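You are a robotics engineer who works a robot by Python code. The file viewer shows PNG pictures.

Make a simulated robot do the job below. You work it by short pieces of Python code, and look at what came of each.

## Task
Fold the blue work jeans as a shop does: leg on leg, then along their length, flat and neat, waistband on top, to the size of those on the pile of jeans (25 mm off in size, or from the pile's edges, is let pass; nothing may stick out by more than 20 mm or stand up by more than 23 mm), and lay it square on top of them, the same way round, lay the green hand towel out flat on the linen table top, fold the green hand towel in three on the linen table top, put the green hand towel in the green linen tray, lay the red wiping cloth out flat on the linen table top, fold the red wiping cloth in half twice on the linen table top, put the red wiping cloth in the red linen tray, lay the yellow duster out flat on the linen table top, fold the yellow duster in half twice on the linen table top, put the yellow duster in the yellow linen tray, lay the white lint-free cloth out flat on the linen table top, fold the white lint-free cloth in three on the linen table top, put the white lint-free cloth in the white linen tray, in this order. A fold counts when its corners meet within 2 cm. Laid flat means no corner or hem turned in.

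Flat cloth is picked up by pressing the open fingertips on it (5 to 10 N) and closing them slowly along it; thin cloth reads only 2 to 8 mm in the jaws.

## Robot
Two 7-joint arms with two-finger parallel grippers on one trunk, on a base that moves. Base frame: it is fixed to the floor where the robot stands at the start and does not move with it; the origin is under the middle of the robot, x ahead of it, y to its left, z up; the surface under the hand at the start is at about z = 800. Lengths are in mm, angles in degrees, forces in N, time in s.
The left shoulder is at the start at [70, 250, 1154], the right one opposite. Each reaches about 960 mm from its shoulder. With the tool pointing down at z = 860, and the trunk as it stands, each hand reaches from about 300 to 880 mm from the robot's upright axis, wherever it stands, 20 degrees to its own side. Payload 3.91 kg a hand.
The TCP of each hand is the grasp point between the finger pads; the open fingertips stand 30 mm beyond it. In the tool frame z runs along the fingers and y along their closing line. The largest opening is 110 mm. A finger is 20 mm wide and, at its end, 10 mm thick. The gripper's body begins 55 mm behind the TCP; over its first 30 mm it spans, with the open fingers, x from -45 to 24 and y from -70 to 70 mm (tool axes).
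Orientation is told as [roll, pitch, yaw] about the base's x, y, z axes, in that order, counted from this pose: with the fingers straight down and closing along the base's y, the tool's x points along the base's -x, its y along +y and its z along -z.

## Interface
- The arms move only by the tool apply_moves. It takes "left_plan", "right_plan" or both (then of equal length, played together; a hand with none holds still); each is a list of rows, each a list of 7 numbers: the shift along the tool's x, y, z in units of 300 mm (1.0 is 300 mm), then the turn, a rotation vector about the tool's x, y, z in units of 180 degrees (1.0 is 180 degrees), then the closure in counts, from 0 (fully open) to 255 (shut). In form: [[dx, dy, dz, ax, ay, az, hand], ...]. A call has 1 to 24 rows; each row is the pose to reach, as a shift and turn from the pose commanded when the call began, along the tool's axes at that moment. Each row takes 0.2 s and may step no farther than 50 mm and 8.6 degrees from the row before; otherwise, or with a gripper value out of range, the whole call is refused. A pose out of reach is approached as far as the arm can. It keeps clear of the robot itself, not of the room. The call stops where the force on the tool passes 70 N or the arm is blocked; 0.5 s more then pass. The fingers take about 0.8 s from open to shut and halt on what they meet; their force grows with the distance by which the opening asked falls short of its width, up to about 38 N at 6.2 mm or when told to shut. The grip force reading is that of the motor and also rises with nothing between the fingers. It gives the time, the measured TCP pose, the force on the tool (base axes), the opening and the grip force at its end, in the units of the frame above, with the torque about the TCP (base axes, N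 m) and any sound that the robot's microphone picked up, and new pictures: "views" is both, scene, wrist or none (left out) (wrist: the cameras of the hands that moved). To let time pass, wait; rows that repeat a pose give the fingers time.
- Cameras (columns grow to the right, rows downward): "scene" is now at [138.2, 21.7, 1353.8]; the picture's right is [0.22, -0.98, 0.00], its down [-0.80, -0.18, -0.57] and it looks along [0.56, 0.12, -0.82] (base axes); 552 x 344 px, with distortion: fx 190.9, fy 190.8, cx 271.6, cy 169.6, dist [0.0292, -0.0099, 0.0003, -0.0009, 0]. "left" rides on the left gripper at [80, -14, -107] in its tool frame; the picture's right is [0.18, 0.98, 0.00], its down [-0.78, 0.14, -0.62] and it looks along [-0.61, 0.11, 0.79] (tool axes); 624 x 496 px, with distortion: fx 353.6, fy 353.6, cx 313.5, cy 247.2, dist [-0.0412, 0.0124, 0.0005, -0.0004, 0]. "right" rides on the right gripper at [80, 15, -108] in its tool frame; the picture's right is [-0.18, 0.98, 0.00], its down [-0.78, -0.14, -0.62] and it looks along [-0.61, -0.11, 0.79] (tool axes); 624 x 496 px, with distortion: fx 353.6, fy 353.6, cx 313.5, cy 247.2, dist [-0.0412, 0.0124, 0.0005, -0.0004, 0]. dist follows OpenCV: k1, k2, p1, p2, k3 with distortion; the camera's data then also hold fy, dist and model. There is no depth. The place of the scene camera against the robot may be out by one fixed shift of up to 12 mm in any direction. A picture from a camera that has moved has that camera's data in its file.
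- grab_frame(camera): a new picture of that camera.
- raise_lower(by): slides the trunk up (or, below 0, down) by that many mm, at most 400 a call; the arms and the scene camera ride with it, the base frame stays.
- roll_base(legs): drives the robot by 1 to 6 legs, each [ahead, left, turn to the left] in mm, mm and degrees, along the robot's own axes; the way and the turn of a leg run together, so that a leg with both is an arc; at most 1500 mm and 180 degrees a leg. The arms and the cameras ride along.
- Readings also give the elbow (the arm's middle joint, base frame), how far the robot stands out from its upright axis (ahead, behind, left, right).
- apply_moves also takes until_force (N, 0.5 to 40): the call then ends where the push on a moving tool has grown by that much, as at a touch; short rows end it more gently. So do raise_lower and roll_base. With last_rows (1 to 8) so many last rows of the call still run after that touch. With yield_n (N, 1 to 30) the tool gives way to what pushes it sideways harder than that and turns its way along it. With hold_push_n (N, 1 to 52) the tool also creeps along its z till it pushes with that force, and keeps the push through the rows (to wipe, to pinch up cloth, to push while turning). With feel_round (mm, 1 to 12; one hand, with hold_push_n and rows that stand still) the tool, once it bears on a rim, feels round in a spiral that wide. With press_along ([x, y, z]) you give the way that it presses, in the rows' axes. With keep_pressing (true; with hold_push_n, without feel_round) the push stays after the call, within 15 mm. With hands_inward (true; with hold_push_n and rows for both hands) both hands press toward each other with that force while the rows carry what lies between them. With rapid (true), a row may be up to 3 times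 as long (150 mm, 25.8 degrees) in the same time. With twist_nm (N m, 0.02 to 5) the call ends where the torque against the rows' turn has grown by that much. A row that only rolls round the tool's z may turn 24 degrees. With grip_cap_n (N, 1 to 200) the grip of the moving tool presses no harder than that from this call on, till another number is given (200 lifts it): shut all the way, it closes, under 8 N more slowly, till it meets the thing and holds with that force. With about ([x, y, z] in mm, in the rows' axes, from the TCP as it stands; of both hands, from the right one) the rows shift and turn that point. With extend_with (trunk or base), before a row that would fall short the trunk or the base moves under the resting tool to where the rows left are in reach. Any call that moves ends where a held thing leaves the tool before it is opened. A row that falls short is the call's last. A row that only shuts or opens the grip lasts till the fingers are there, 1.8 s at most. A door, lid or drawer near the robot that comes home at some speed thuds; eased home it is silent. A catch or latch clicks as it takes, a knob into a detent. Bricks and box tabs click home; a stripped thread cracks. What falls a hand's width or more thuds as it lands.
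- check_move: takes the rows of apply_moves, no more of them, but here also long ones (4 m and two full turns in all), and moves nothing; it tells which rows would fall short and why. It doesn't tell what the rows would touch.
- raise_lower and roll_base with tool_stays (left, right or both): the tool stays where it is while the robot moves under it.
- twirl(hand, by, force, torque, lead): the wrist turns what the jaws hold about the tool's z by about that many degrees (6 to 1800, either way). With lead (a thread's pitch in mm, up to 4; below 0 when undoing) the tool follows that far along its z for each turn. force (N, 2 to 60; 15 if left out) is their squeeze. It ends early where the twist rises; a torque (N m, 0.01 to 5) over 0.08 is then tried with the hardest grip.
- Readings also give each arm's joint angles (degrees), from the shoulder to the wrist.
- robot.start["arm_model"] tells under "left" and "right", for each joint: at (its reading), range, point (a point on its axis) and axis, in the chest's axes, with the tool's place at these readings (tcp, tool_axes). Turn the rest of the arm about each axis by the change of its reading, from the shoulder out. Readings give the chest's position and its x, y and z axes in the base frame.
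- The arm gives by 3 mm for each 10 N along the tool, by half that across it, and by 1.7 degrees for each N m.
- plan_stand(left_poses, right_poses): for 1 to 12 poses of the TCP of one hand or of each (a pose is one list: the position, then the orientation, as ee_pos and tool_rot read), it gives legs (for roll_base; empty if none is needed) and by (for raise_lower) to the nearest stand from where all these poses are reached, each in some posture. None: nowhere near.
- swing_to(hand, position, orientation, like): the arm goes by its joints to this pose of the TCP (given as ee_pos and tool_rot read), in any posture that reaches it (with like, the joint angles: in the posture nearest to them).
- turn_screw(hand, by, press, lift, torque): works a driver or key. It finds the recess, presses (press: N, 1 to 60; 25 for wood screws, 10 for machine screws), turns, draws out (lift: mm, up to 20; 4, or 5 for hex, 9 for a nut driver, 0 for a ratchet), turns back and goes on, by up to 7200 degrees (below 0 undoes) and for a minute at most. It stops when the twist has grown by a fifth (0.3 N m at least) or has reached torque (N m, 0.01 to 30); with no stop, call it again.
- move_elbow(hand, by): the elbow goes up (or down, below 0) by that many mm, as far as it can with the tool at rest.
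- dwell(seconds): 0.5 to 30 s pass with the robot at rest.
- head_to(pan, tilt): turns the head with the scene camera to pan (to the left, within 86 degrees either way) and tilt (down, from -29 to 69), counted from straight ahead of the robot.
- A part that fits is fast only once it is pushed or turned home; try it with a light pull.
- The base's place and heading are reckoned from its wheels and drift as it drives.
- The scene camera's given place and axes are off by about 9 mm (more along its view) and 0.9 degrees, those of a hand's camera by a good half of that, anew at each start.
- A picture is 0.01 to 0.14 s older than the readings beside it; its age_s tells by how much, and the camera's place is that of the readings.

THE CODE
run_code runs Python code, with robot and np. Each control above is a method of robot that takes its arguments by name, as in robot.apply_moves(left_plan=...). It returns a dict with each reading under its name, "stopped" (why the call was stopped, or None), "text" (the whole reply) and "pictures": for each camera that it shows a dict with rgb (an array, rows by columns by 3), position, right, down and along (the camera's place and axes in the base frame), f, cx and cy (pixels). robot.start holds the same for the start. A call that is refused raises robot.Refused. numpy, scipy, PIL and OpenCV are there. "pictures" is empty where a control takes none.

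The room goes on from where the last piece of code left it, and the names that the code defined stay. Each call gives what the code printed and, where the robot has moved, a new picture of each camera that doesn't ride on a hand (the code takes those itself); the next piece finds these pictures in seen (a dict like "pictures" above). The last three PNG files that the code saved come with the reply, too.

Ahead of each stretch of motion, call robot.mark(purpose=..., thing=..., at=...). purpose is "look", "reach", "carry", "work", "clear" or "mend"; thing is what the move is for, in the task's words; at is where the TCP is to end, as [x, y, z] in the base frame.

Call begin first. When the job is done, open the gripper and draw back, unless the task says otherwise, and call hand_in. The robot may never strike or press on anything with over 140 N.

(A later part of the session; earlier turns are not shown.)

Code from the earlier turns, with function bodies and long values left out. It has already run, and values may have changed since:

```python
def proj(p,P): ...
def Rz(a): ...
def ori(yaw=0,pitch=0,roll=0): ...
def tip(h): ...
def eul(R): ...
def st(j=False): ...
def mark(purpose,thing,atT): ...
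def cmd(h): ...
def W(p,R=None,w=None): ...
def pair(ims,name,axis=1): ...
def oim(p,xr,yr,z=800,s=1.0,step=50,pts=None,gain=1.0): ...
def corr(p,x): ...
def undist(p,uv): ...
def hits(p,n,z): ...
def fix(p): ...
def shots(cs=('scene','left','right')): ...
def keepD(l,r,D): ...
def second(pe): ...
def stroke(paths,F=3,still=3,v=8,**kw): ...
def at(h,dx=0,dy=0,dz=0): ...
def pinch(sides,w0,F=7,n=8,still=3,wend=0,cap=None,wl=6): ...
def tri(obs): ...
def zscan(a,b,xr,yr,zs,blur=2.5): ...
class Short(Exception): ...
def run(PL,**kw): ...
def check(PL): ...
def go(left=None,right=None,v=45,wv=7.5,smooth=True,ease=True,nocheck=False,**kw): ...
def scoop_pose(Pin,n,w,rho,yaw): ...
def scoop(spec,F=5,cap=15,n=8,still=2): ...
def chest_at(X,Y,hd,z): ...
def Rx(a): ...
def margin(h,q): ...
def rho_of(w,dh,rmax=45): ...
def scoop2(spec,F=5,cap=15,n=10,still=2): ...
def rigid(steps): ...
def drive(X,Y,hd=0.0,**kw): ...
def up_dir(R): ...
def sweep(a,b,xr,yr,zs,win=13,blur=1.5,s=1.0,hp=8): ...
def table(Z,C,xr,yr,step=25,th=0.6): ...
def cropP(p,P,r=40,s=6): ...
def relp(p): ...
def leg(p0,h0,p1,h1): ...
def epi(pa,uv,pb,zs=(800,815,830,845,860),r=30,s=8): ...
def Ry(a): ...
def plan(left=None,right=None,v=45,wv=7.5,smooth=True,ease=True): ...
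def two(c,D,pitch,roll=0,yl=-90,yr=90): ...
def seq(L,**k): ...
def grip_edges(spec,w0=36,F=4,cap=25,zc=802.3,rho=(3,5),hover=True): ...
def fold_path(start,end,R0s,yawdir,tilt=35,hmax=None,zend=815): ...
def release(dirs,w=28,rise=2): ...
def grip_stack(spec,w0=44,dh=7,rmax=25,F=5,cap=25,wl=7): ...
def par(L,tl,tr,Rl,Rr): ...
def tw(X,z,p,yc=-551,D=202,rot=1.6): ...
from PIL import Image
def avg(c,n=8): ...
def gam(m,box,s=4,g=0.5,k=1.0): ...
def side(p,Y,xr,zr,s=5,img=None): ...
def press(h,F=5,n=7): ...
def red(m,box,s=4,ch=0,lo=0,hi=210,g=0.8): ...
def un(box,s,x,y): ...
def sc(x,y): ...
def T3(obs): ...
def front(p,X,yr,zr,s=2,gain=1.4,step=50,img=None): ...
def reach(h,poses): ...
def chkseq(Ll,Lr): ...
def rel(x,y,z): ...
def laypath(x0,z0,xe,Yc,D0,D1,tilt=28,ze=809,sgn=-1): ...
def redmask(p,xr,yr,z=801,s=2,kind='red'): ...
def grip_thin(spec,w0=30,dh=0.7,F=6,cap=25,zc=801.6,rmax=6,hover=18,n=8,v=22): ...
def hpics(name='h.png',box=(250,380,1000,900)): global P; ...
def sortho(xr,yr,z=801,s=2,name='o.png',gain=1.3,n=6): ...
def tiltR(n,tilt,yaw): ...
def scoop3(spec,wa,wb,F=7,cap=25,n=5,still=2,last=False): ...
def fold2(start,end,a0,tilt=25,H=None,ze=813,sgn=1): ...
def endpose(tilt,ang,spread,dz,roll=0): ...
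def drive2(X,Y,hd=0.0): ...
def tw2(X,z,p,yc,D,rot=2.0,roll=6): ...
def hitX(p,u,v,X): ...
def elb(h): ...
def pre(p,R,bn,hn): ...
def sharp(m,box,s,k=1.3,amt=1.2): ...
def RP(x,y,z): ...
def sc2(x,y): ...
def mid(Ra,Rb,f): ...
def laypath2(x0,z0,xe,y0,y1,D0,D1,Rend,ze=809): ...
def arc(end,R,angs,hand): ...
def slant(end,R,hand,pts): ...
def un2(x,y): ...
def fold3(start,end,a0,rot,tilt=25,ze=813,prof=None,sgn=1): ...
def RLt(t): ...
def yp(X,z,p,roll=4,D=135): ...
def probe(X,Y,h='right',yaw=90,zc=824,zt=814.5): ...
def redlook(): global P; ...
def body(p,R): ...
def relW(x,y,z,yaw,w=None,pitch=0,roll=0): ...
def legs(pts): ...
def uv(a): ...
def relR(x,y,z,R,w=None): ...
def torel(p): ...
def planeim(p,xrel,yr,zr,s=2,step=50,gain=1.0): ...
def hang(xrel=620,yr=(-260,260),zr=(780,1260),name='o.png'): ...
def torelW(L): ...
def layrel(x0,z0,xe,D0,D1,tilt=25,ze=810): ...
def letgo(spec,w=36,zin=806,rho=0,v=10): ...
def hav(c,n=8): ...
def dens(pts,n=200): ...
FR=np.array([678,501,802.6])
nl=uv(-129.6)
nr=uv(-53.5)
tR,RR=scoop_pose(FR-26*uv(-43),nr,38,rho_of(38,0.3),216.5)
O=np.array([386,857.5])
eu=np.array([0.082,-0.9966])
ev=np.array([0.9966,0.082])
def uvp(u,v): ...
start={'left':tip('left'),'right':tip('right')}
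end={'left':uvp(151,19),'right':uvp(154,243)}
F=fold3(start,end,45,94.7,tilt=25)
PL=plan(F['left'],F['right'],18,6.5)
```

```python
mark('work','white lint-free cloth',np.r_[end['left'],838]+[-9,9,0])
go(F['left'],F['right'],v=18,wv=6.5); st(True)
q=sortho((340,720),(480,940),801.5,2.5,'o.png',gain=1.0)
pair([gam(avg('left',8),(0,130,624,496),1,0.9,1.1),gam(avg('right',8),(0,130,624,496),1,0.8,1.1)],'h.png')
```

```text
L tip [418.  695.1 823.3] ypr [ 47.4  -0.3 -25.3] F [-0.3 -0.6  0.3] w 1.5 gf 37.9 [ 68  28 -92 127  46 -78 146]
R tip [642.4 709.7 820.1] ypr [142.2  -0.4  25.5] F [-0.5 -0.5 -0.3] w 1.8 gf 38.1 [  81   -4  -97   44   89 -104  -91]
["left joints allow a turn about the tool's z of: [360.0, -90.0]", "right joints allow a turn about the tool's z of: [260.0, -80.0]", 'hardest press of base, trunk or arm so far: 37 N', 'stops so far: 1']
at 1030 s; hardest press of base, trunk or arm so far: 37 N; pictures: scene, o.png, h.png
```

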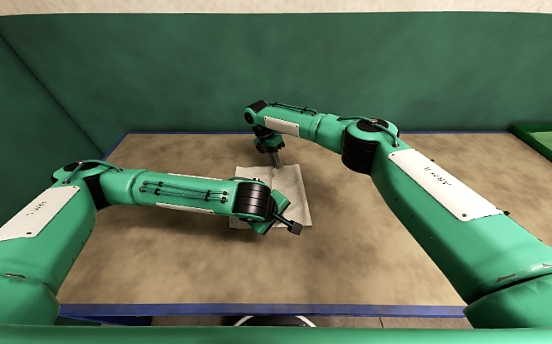

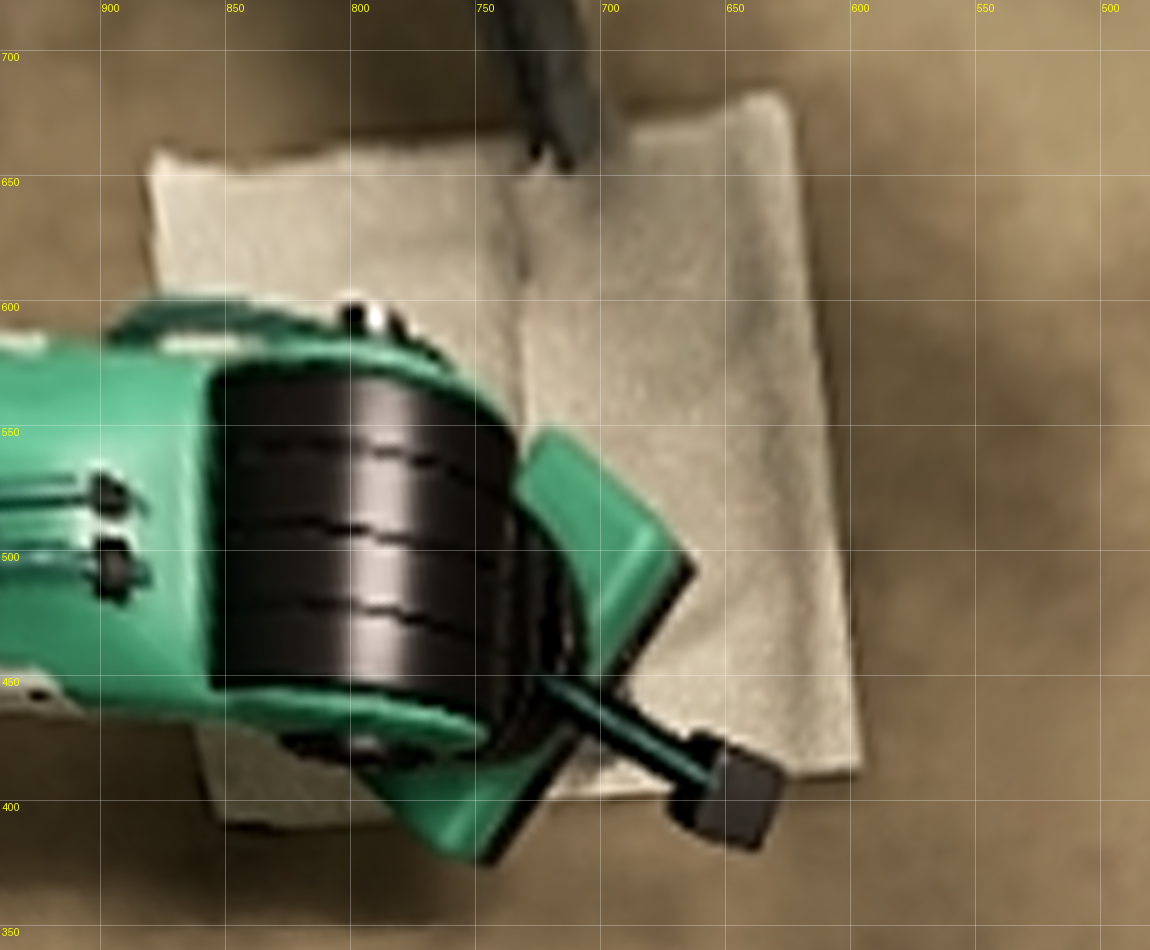

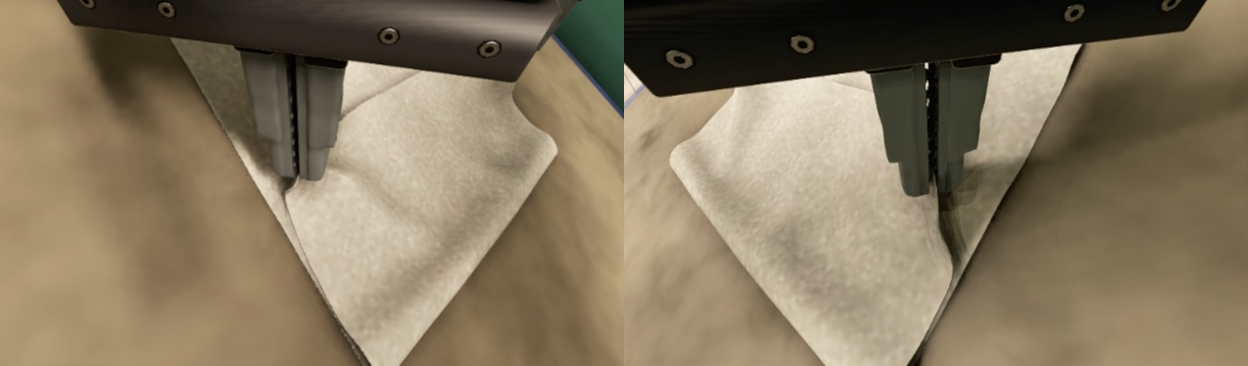

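```python
RLe=scoop_pose([0,0,0],uv(139.7),0,25,49.7)[1]; RRe=scoop_pose([0,0,0],uv(49.7),0,25,139.7)[1]
go(left=[W(np.r_[uvp(150,19),810],RLe)],right=[W(np.r_[uvp(154,243),810],RRe)],v=7,ease=False); st()
q=sortho((340,720),(480,940),803,2.5,'o.png',gain=1.0)
ql=hav('left'); qr=hav('right')
pair([oim(ql,(380,560),(570,790),803,4,20),oim(qr,(520,700),(580,800),803,4,20)],'h.png')
```

```text
L tip [417.7 710.  811.7] ypr [ 49.8   0.1 -24.9] F [ 0.5 -0.2 -0.1] w 1.5 gf 38.2 
R tip [641.3 724.8 810.9] ypr [139.7  -0.4  25.1] F [-0.7 -0.4 -0.6] w 1.8 gf 37.8 
["left joints allow a turn about the tool's z of: [360.0, -90.0]", "right joints allow a turn about the tool's z of: [260.0, -80.0]", 'hardest press of base, trunk or arm so far: 37 N', 'stops so far: 1']
at 1031 s; hardest press of base, trunk or arm so far: 37 N; pictures: scene, o.png, h.png
```

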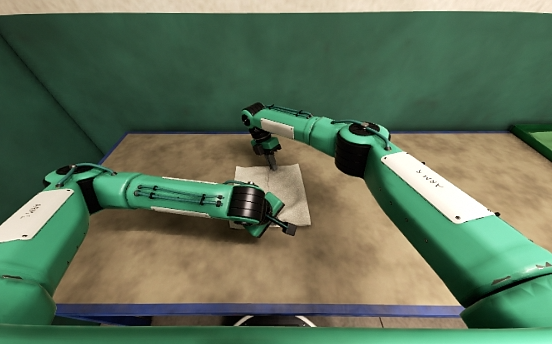

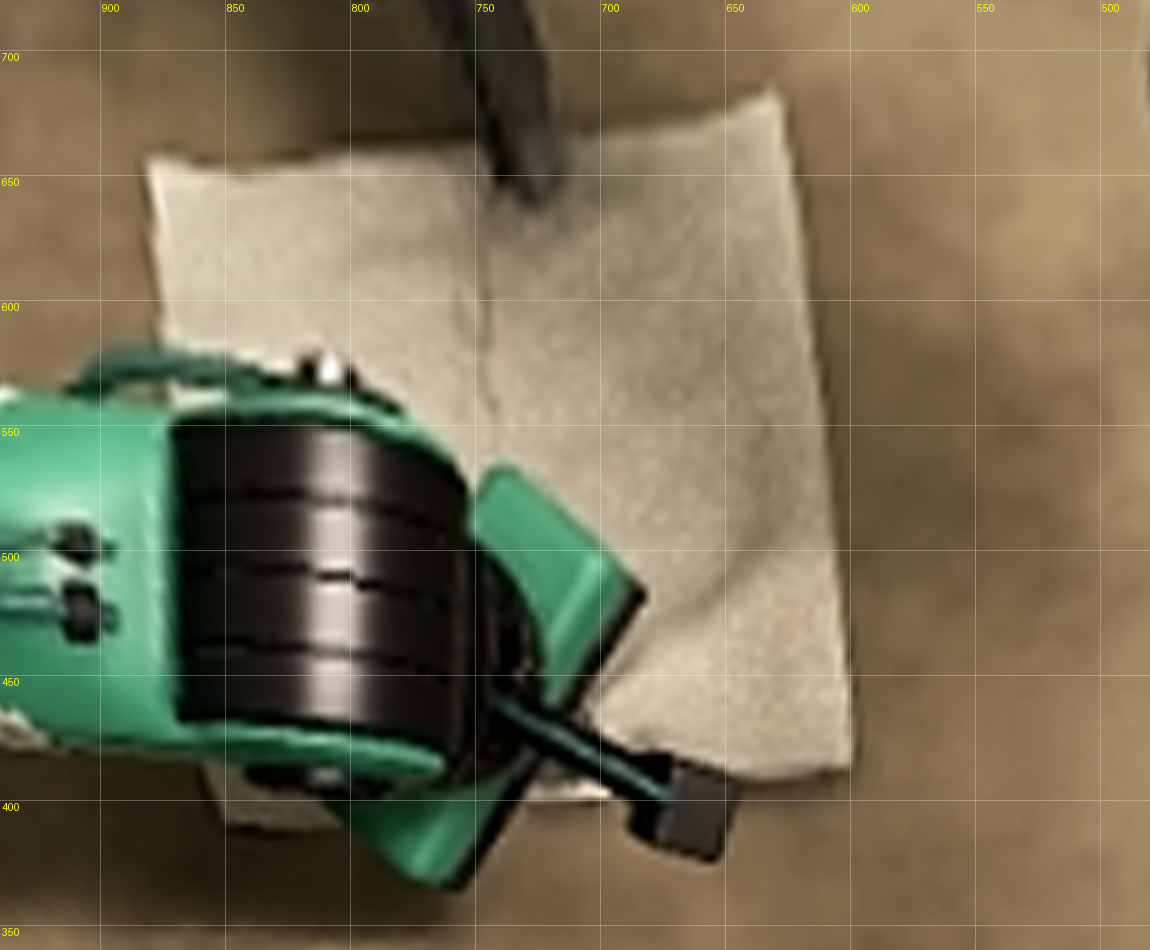

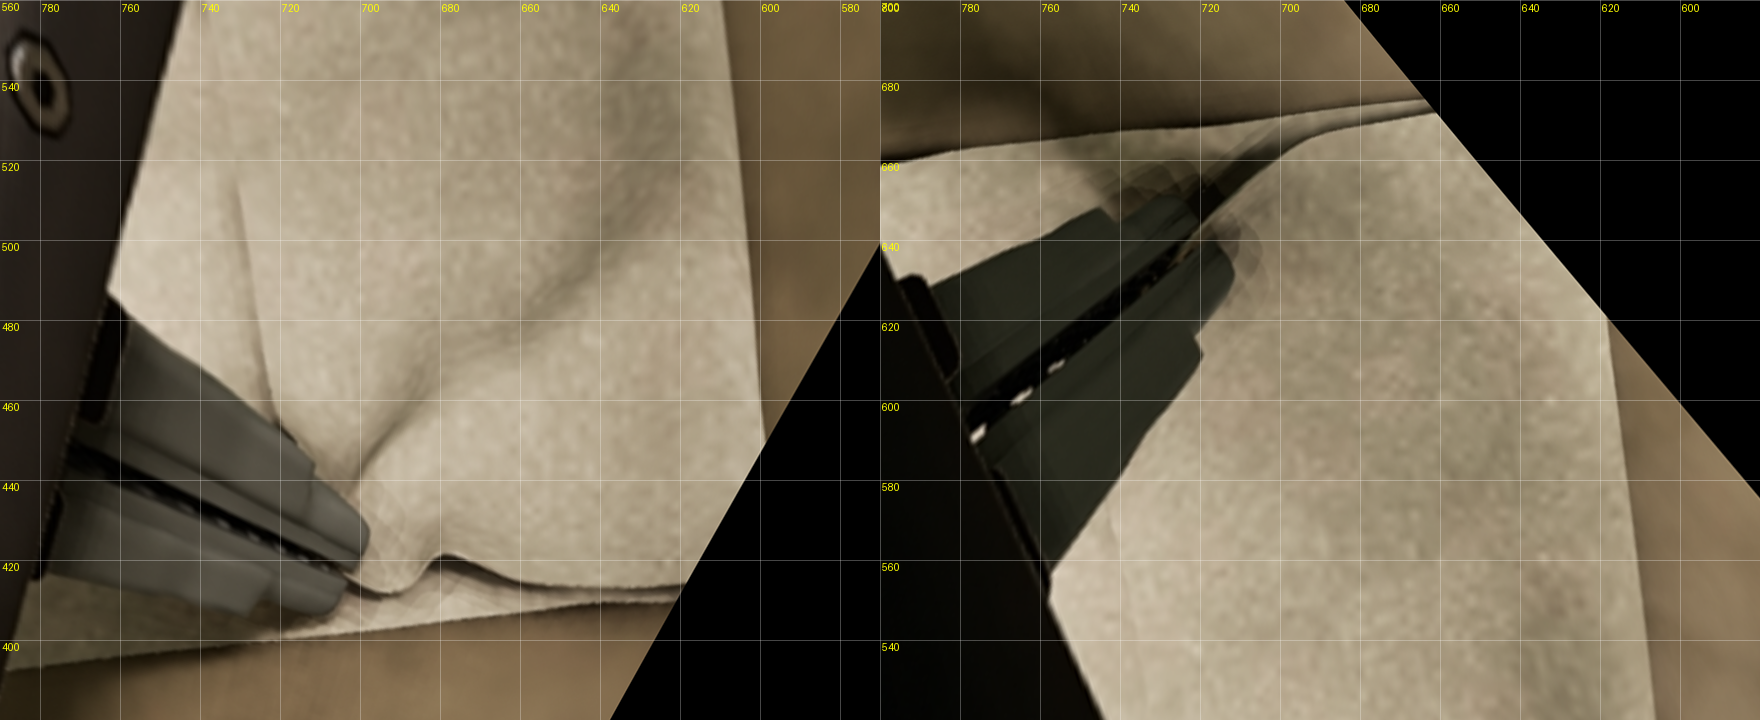

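```python
go(left=[W(np.r_[uvp(145,15),809],RLe)],v=7,ease=False)
mark('clear','white lint-free cloth',at('left',-10,12,26))
letgo({'left':(uv(139.7),49.7,25),'right':(uv(49.7),139.7,25)},w=38,zin=806); st()
pair([gam(avg('left',8),(190,200,420,420),4,0.9,1.1),gam(avg('right',8),(220,210,450,430),4,0.8,1.2)],'h.png')
```

```text
L tip [398.6 726.1 804.6] ypr [49.6 -0.2  0. ] F [-0.3 -0.3  0.2] w 37.5 gf 0.1 
R tip [651.8 738.5 806.6] ypr [1.394e+02 1.000e-01 1.000e-01] F [-0.4 -0.4  0.2] w 37.5 gf 0.2 
["left joints allow a turn about the tool's z of: [320.0, -40.0]", "right joints allow a turn about the tool's z of: [250.0, -90.0]", 'hardest press of base, trunk or arm so far: 37 N', 'stops so far: 1']
at 1034 s; hardest press of base, trunk or arm so far: 37 N; pictures: scene, h.png
```

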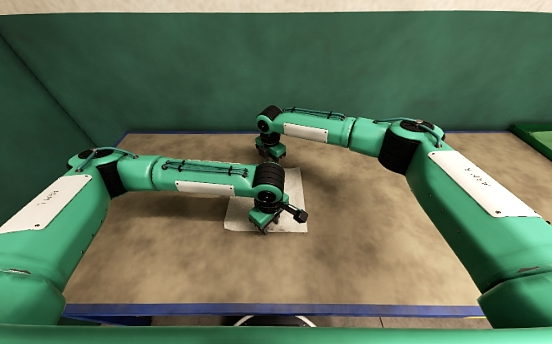

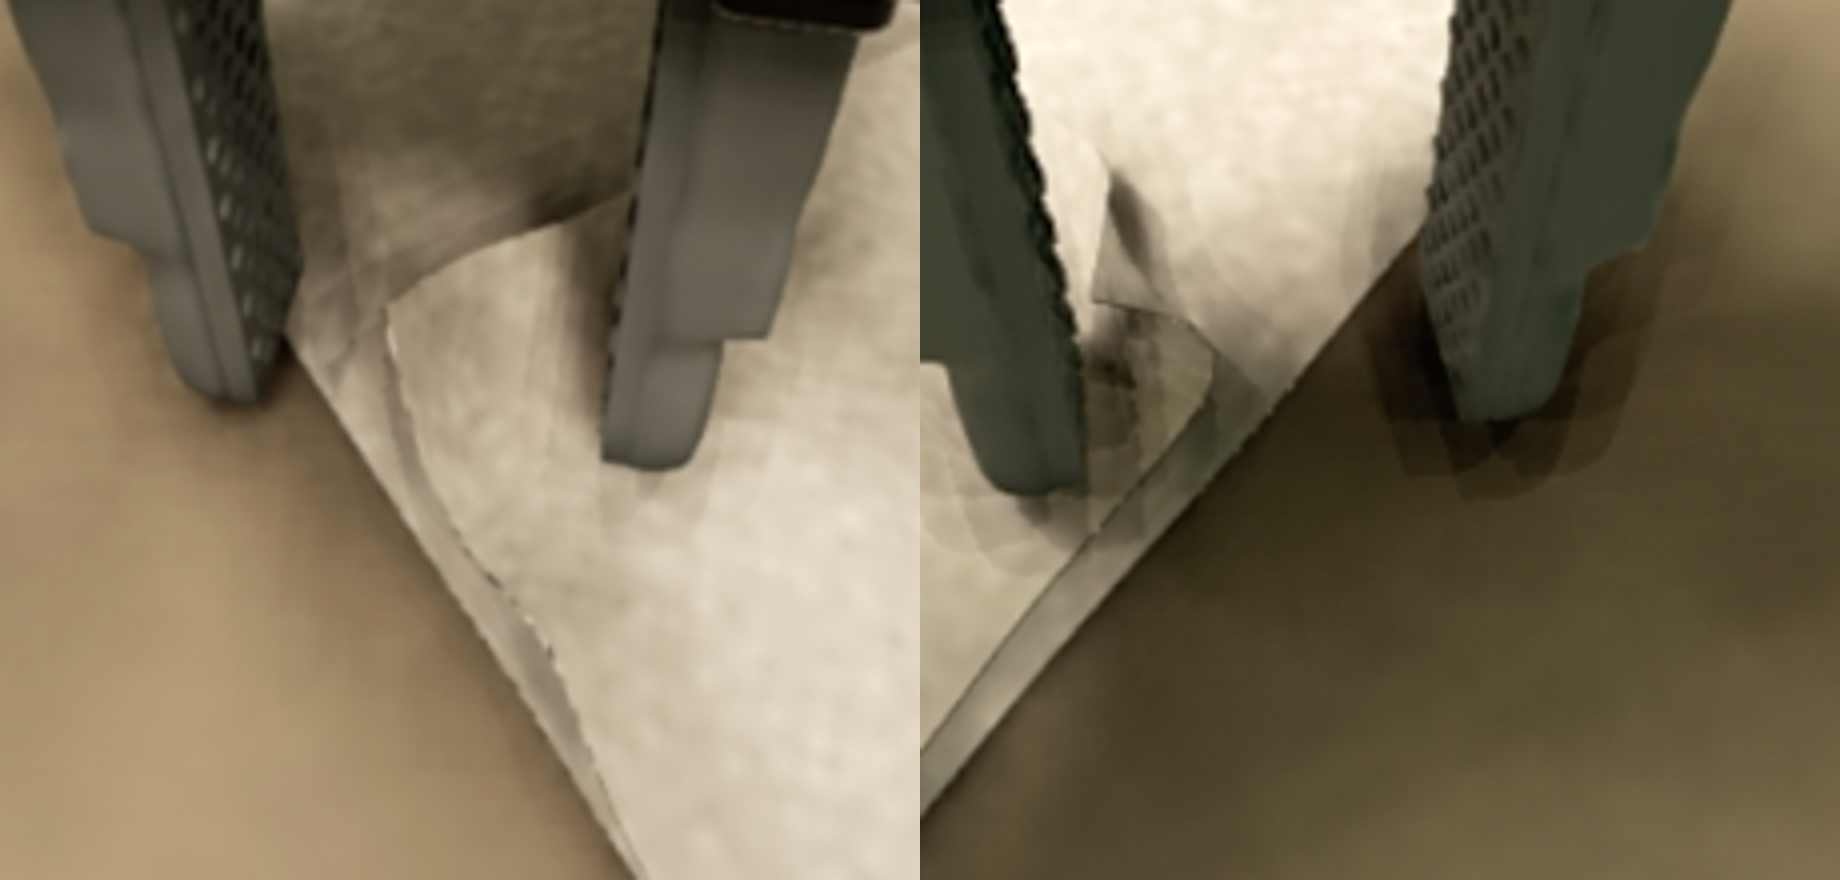

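```python
nb=uv(49.7); t0=at('right'); t0[2]=804.6; R_=scoop_pose([0,0,0],nb,38,-2,139.7)[1]; t0[2]+=0.7
mark('mend','white lint-free cloth',t0+18*nb+[0,0,30])
go(right=[W(t0+1*nb,R_),W(t0+4*nb+[0,0,0.3],R_),W(t0+9*nb+[0,0,3],R_),W(t0+14*nb+[0,0,2.5],R_),W(t0+19*nb+[0,0,0.8],R_)],v=3.5,ease=False); st()
pair([gam(avg('right',8),(220,210,450,430),4,0.8,1.2)],'h.png')
```

```text
L tip [398.6 726.2 804.6] ypr [49.6 -0.2 -0.1] F [ 1.  -0.5  0.8] w 37.5 gf 0.1 
R tip [663.8 753.4 804.9] ypr [139.8   0.2  -2.1] F [ 0.  -0.4 -0.8] w 37.5 gf 0.1 
["right joints allow a turn about the tool's z of: [250.0, -90.0]", 'hardest press of base, trunk or arm so far: 37 N', 'stops so far: 1']
at 1035 s; hardest press of base, trunk or arm so far: 37 N; pictures: scene, h.png
```

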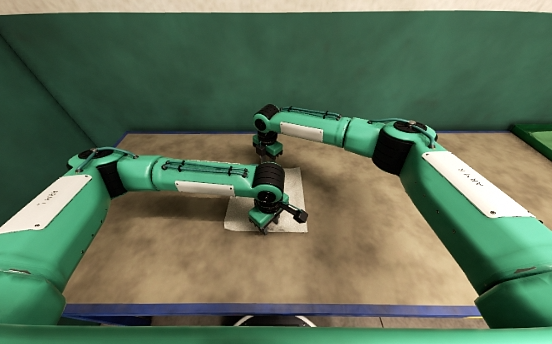

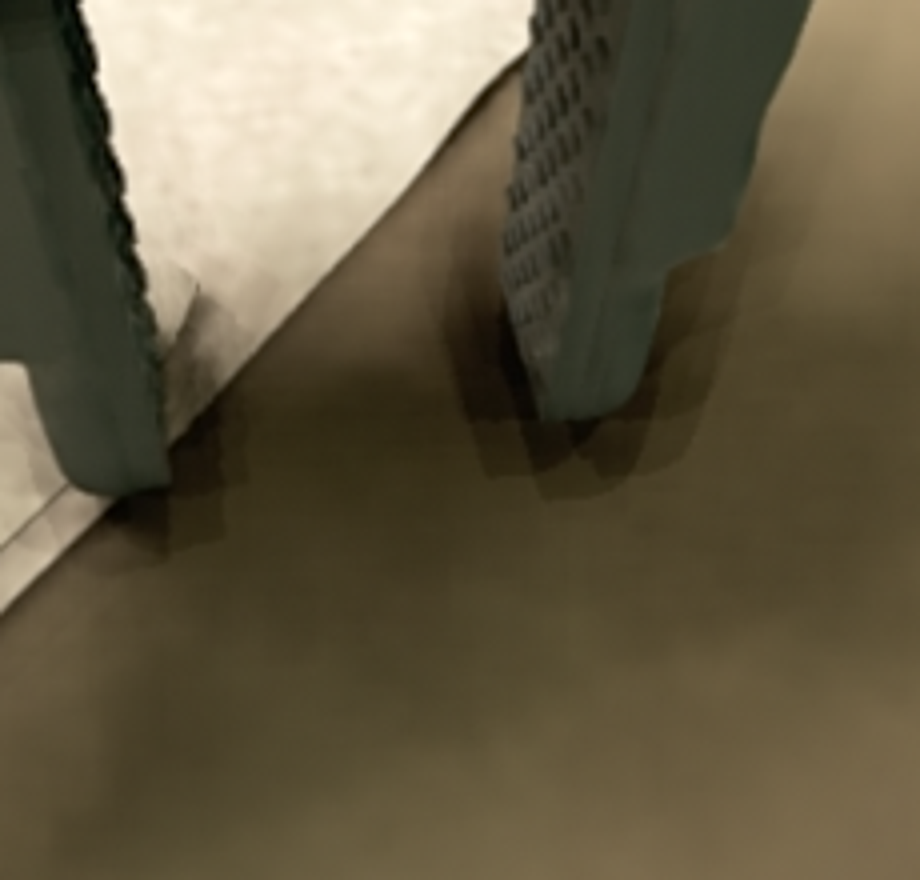

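```python
press('right',4,6)
mark('reach','white lint-free cloth',[640,880,860])
go(left=[W(at('left',0,0,22)),W(at('left',-2,10,45),None,44)],right=[W(at('right',0,0,20)),W(at('right',-6,-8,45),None,50)],v=25); st()
q=sortho((340,720),(480,940),802,2.5,'o.png',gain=1.0)
ql=hav('left'); qr=hav('right')
pair([oim(ql,(370,560),(580,800),802.5,4,20),oim(qr,(540,700),(620,860),802.5,4,20)],'h.png')
```

```text
right tip [665.14 753.19 802.12] F [-0.3  0.2  4.3]
L tip [398.5 726.1 804.6] ypr [49.6 -0.2 -0.1] F [-0.7  1.1 -0.9] w 37.5 gf 0.0 
R tip [665.1 753.2 802.1] ypr [139.9   0.2  -2. ] F [-0.3  0.3  4.3] w 37.5 gf 0.0 
["right joints allow a turn about the tool's z of: [250.0, -90.0]", 'hardest press of base, trunk or arm so far: 37 N', 'stops so far: 1']
L tip [396.4 735.6 850. ] ypr [49.6 -0.1 -0. ] F [-0.3  0.7 -0.3] w 43.7 gf 0.0 
R tip [658.7 745.  845.6] ypr [ 1.399e+02  1.000e-01 -2.500e+00] F [-0.1  1.2  1. ] w 49.9 gf 0.0 
["left joints allow a turn about the tool's z of: [310.0, -30.0]", "right joints allow a turn about the tool's z of: [250.0, -90.0]", 'hardest press of base, trunk or arm so far: 37 N', 'stops so far: 1']
at 1038 s; hardest press of base, trunk or arm so far: 37 N; pictures: scene, o.png, h.png
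```

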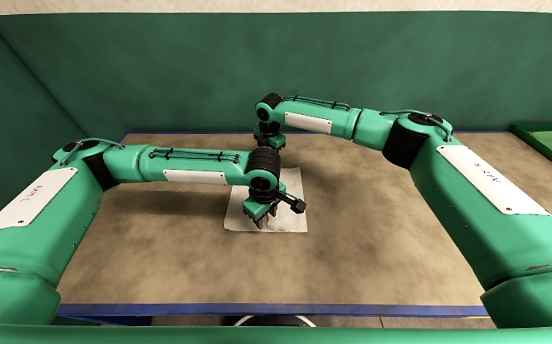

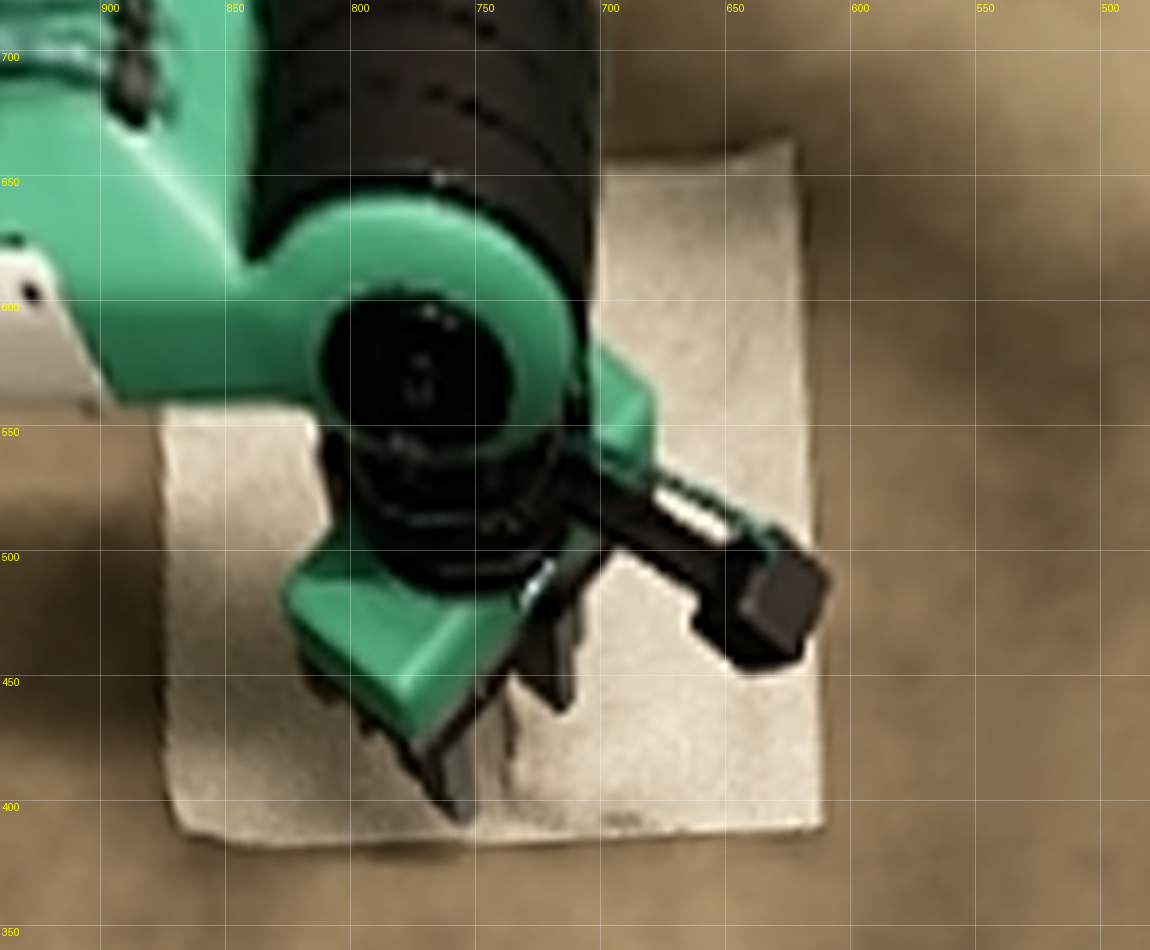

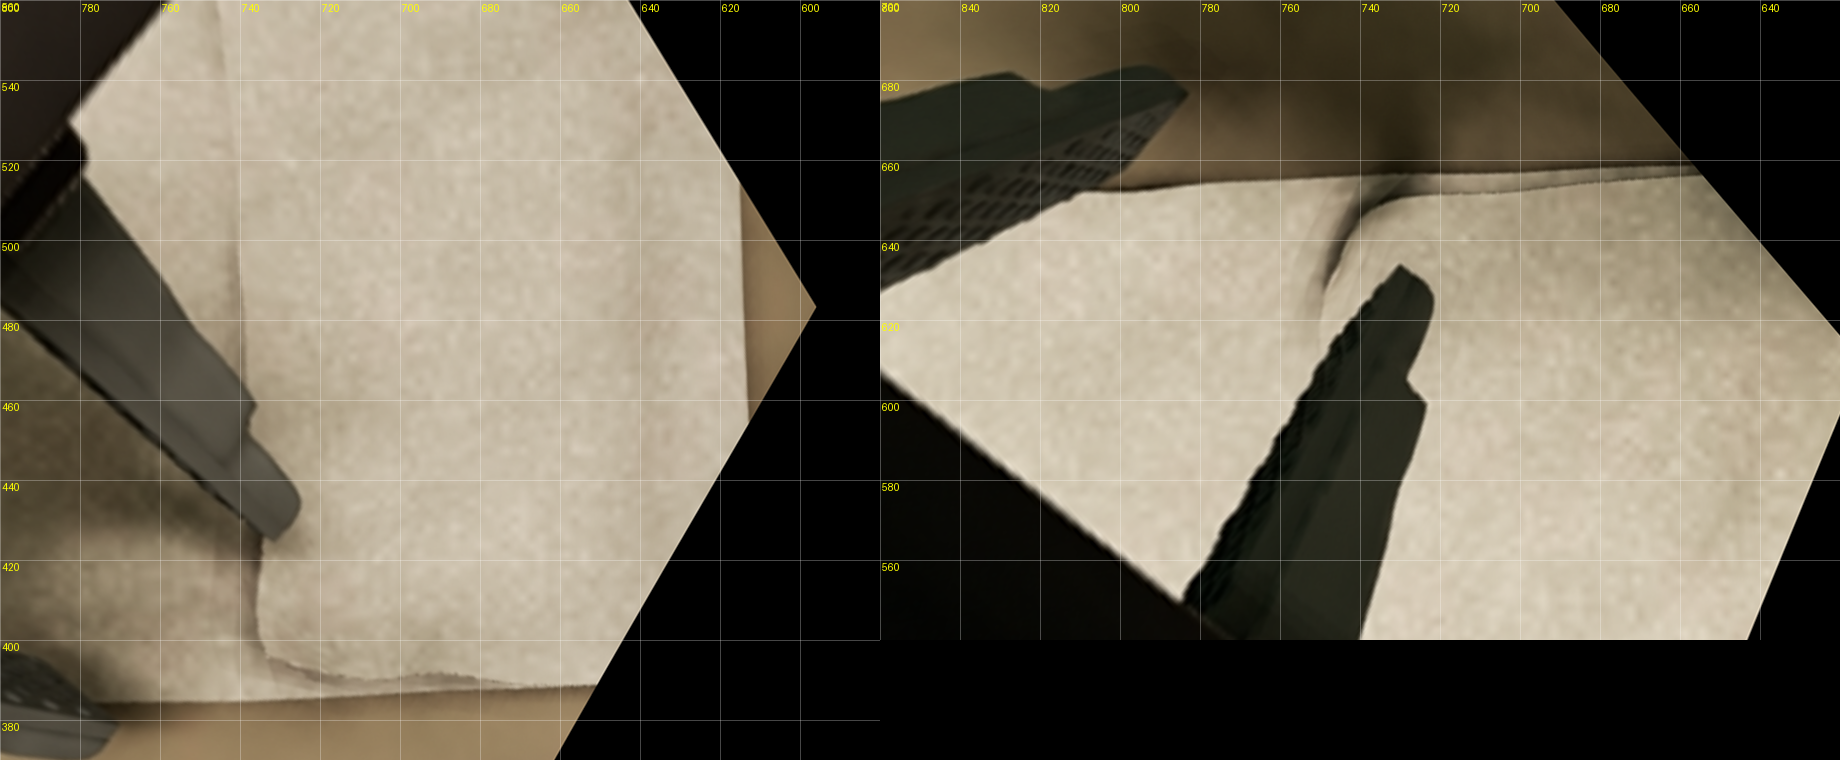

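```python
u,v=[float(np.ravel(x)[0]) for x in proj(qr,np.array([[643,742,805.]]))]
m=avg('right',24); bx=(int(623-u-45),int(495-v-45),int(623-u+45),int(495-v+45)); print(bx,qr['position'])
a=m[::-1,::-1][bx[1]:bx[3],bx[0]:bx[2]].mean(2); a=(a-np.percentile(a,8))/(np.percentile(a,99.5)-np.percentile(a,8))
pair([gam(m,bx,9,1.2,1.15),Image.fromarray((np.clip(a,0,1)**2.5*255).astype(np.uint8)).resize((810,810),Image.BICUBIC).convert('RGB')],'h.png')
```

```text
(229, 280, 319, 370) [705.4993343  684.71689599 977.98442498]
at 1038 s; hardest press of base, trunk or arm so far: 37 N; pictures: h.png
```

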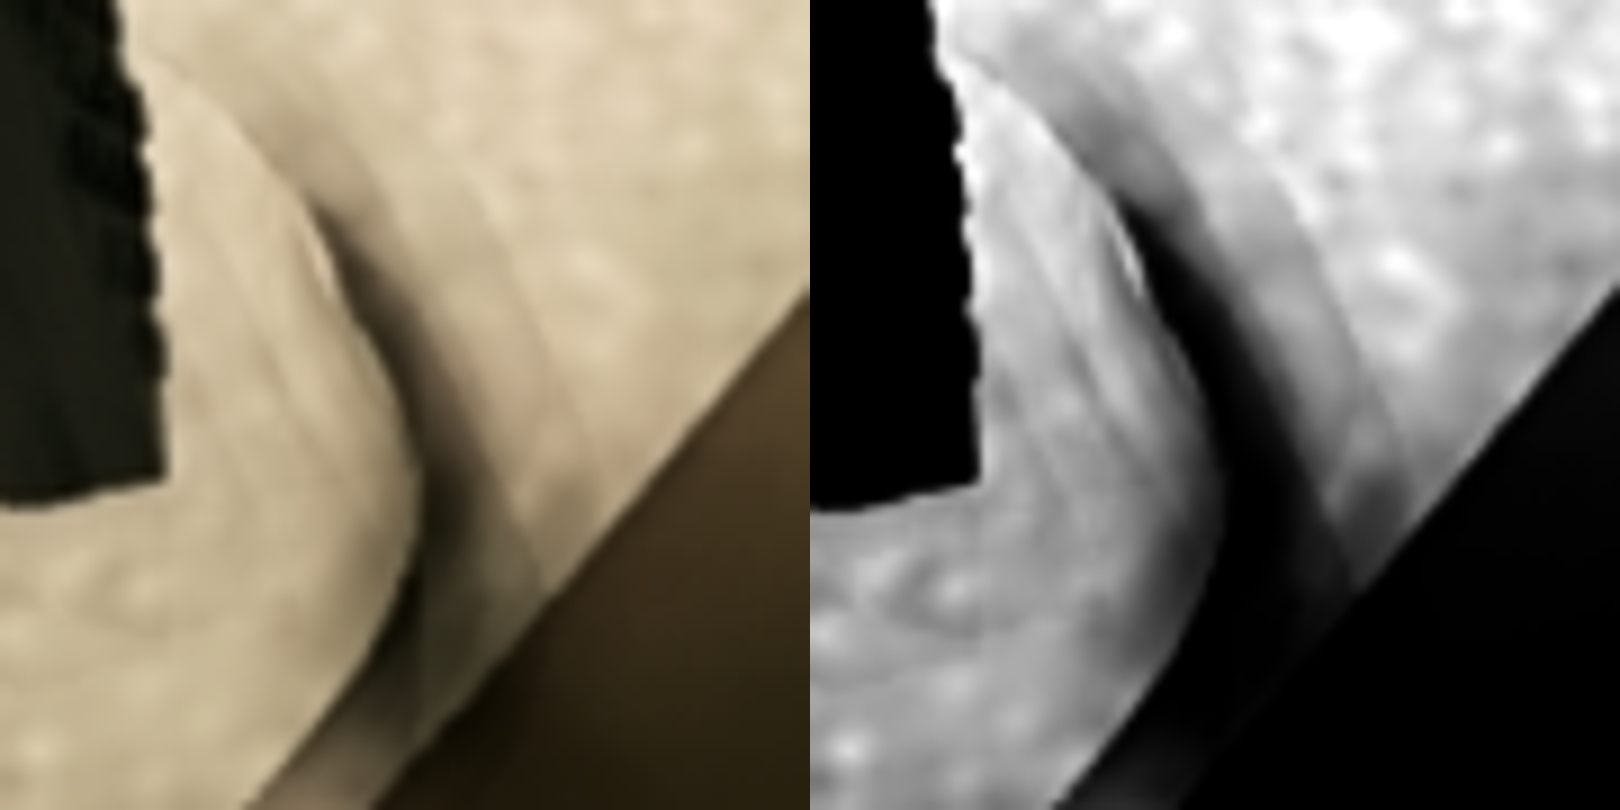

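```python
nb=uv(52); hg=np.array([639,741,804.6]); R_=ori(142)
mark('mend','white lint-free cloth',hg+[0,0,30])
go(right=[W(hg-16*nb+[0,0,20],R_,8),W(hg-18*nb+[0,0,1],R_,0),W(hg-8*nb+[0,0,1],R_,0),W(hg+1*nb+[0,0,0.3],R_,0)],v=8,ease=False)
press('right',14,12)
go(right=[W(at('right',0,0,20),None,10),W(at('right',12,22,40),ori(140),46)],v=25); st()
qr=hav('right')
u,v=[float(np.ravel(x)[0]) for x in proj(qr,np.array([[643,742,805.]]))]
m=avg('right',16); bx=(int(623-u-60),int(495-v-60),int(623-u+60),int(495-v+60))
pair([gam(m,bx,7,1.2,1.15),oim(qr,(580,690),(690,800),802.5,7,10)],'h.png')
```

```text
right tip [640.63 742.4  801.4 ] F [-0.5 -2.4 13.5]
L tip [395.4 736.5 850.5] ypr [49.6 -0.2 -0.1] F [-0.5 -0.   0. ] w 43.7 gf 0.1 
R tip [640.6 742.4 801.4] ypr [141.9   0.    0. ] F [-0.9 -2.3 13.5] w 0.1 gf 29.5 
["right joints allow a turn about the tool's z of: [250.0, -90.0]", 'hardest press of base, trunk or arm so far: 37 N', 'stops so far: 1']
L tip [395.9 736.8 850.4] ypr [49.6 -0.1 -0. ] F [ 1.3 -0.5 -0.3] w 43.7 gf 0.1 
R tip [649.8 762.7 835.1] ypr [ 1.401e+02 -1.000e-01  3.000e-01] F [-0.5  0.1 -0.8] w 46.0 gf 0.0 
["right joints allow a turn about the tool's z of: [250.0, -90.0]", 'hardest press of base, trunk or arm so far: 37 N', 'stops so far: 1']
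at 1044 s; hardest press of base, trunk or arm so far: 37 N; pictures: scene, h.png
```

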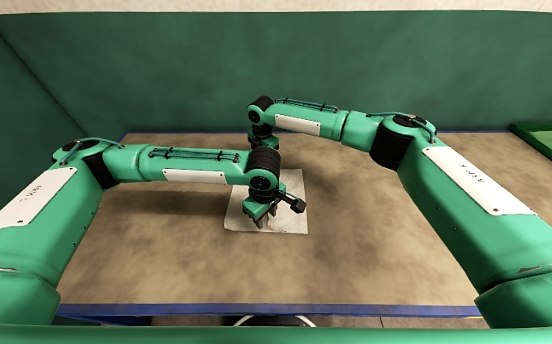

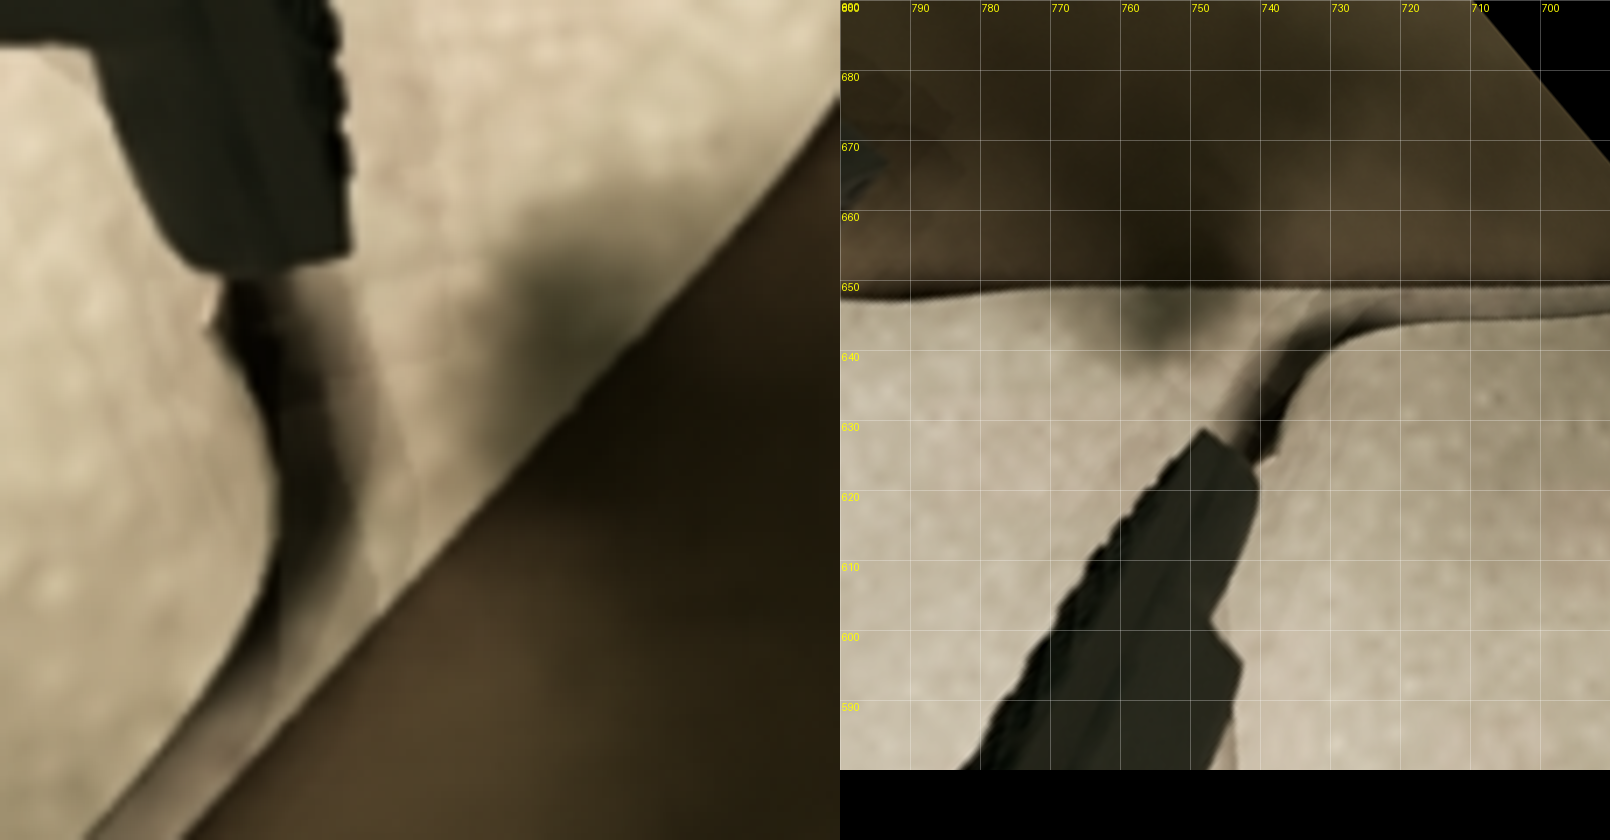

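```python
nb=uv(48); tipf=np.array([644.5,745,804.4]); R_=scoop_pose([0,0,0],nb,16,0.8,138)[1]
cen=tipf-(6+8)*nb
mark('mend','white lint-free cloth',cen+[0,0,30])
go(right=[W(cen-19*nb+[0,0,24],R_,16),W(cen-21*nb+[0,0,1],R_,16),W(cen-10*nb+[0,0,0.8],R_,16),W(cen,R_,16)],v=8,ease=False); st()
im0=gam(avg('right',8),(250,260,390,390),5,0.8,1.2)
pair([im0],'h.png')
```

```text
L tip [395.9 736.8 850.2] ypr [49.6 -0.1 -0. ] F [-0.6  0.   0.4] w 43.7 gf 0.2 
R tip [636.7 735.3 803.7] ypr [1.379e+02 1.000e-01 7.000e-01] F [ 0.4 -0.3  0.6] w 15.9 gf 0.1 
["right joints allow a turn about the tool's z of: [250.0, -90.0]", 'hardest press of base, trunk or arm so far: 37 N', 'stops so far: 1']
at 1047 s; hardest press of base, trunk or arm so far: 37 N; pictures: scene, h.png
```

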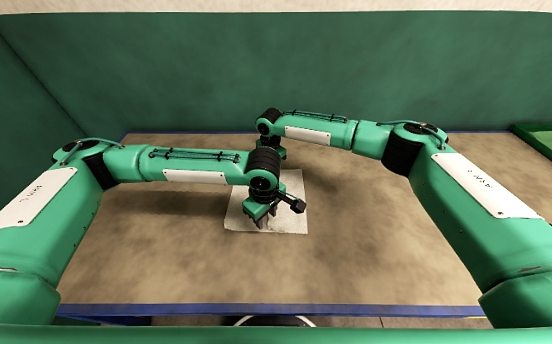

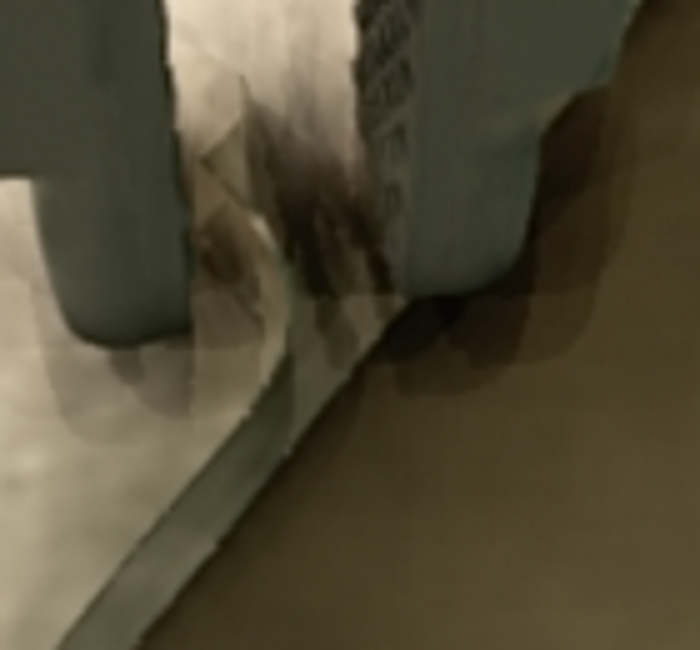

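```python
R_=scoop_pose([0,0,0],nb,17,0.8,138)[1]
cen=tipf-(9.5+8.5)*nb+[-1.2,-0.6,-0.3]
t0=at('right')
go(right=[W(t0+[0,0,15],R_,17),W(cen-21*nb+[0,0,16],R_,17),W(cen-22*nb+[0,0,1],R_,17),W(cen-10*nb+[0,0,0.6],R_,17),W(cen+[0,0,-0.6],R_,17)],v=8,ease=False); st()
im0=gam(avg('right',8),(250,260,390,390),5,0.8,1.2)
pair([im0],'h.png')
```

```text
L tip [396.1 735.7 849.1] ypr [49.6 -0.1 -0. ] F [0.  0.1 0.1] w 43.7 gf 0.1 
R tip [630.8 731.3 804.6] ypr [138.    0.    0.8] F [-0.1  0.2  0.4] w 16.8 gf 0.0 
["right joints allow a turn about the tool's z of: [250.0, -90.0]", 'hardest press of base, trunk or arm so far: 37 N', 'stops so far: 1']
at 1050 s; hardest press of base, trunk or arm so far: 37 N; pictures: scene, h.png
```

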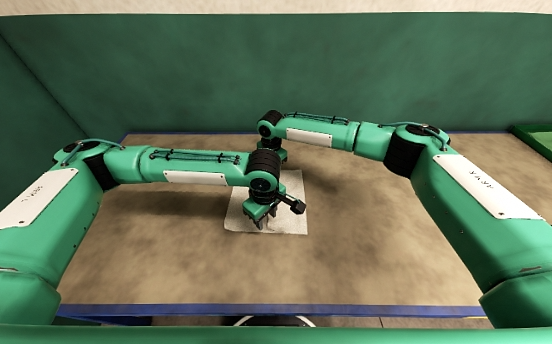

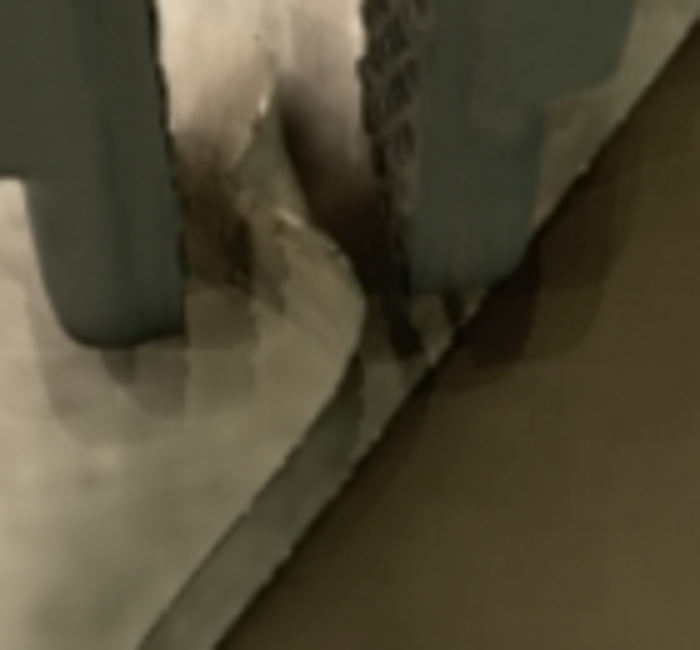

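```python
t0=at('right'); t0[2]=804.4; R_=scoop_pose([0,0,0],nb,17,-1.5,138)[1]
go(right=[W(t0+4*nb,R_),W(t0+9*nb+[0,0,3],R_),W(t0+13*nb+[0,0,4],R_),W(t0+17*nb+[0,0,2],R_),W(t0+19.5*nb+[0,0,-0.3],R_)],v=3,ease=False); st()
pair([gam(avg('right',8),(250,260,390,390),5,0.8,1.2)],'h.png')
```

```text
L tip [396.  735.7 849.1] ypr [49.6 -0.1 -0. ] F [ 0.5 -0.3  0. ] w 43.7 gf 0.1 
R tip [644.1 745.3 802.9] ypr [138.    0.   -1.3] F [-0.5 -0.3 -0.2] w 16.8 gf 0.0 
["right joints allow a turn about the tool's z of: [250.0, -90.0]", 'hardest press of base, trunk or arm so far: 37 N', 'stops so far: 1']
at 1052 s; hardest press of base, trunk or arm so far: 37 N; pictures: scene, h.png
```

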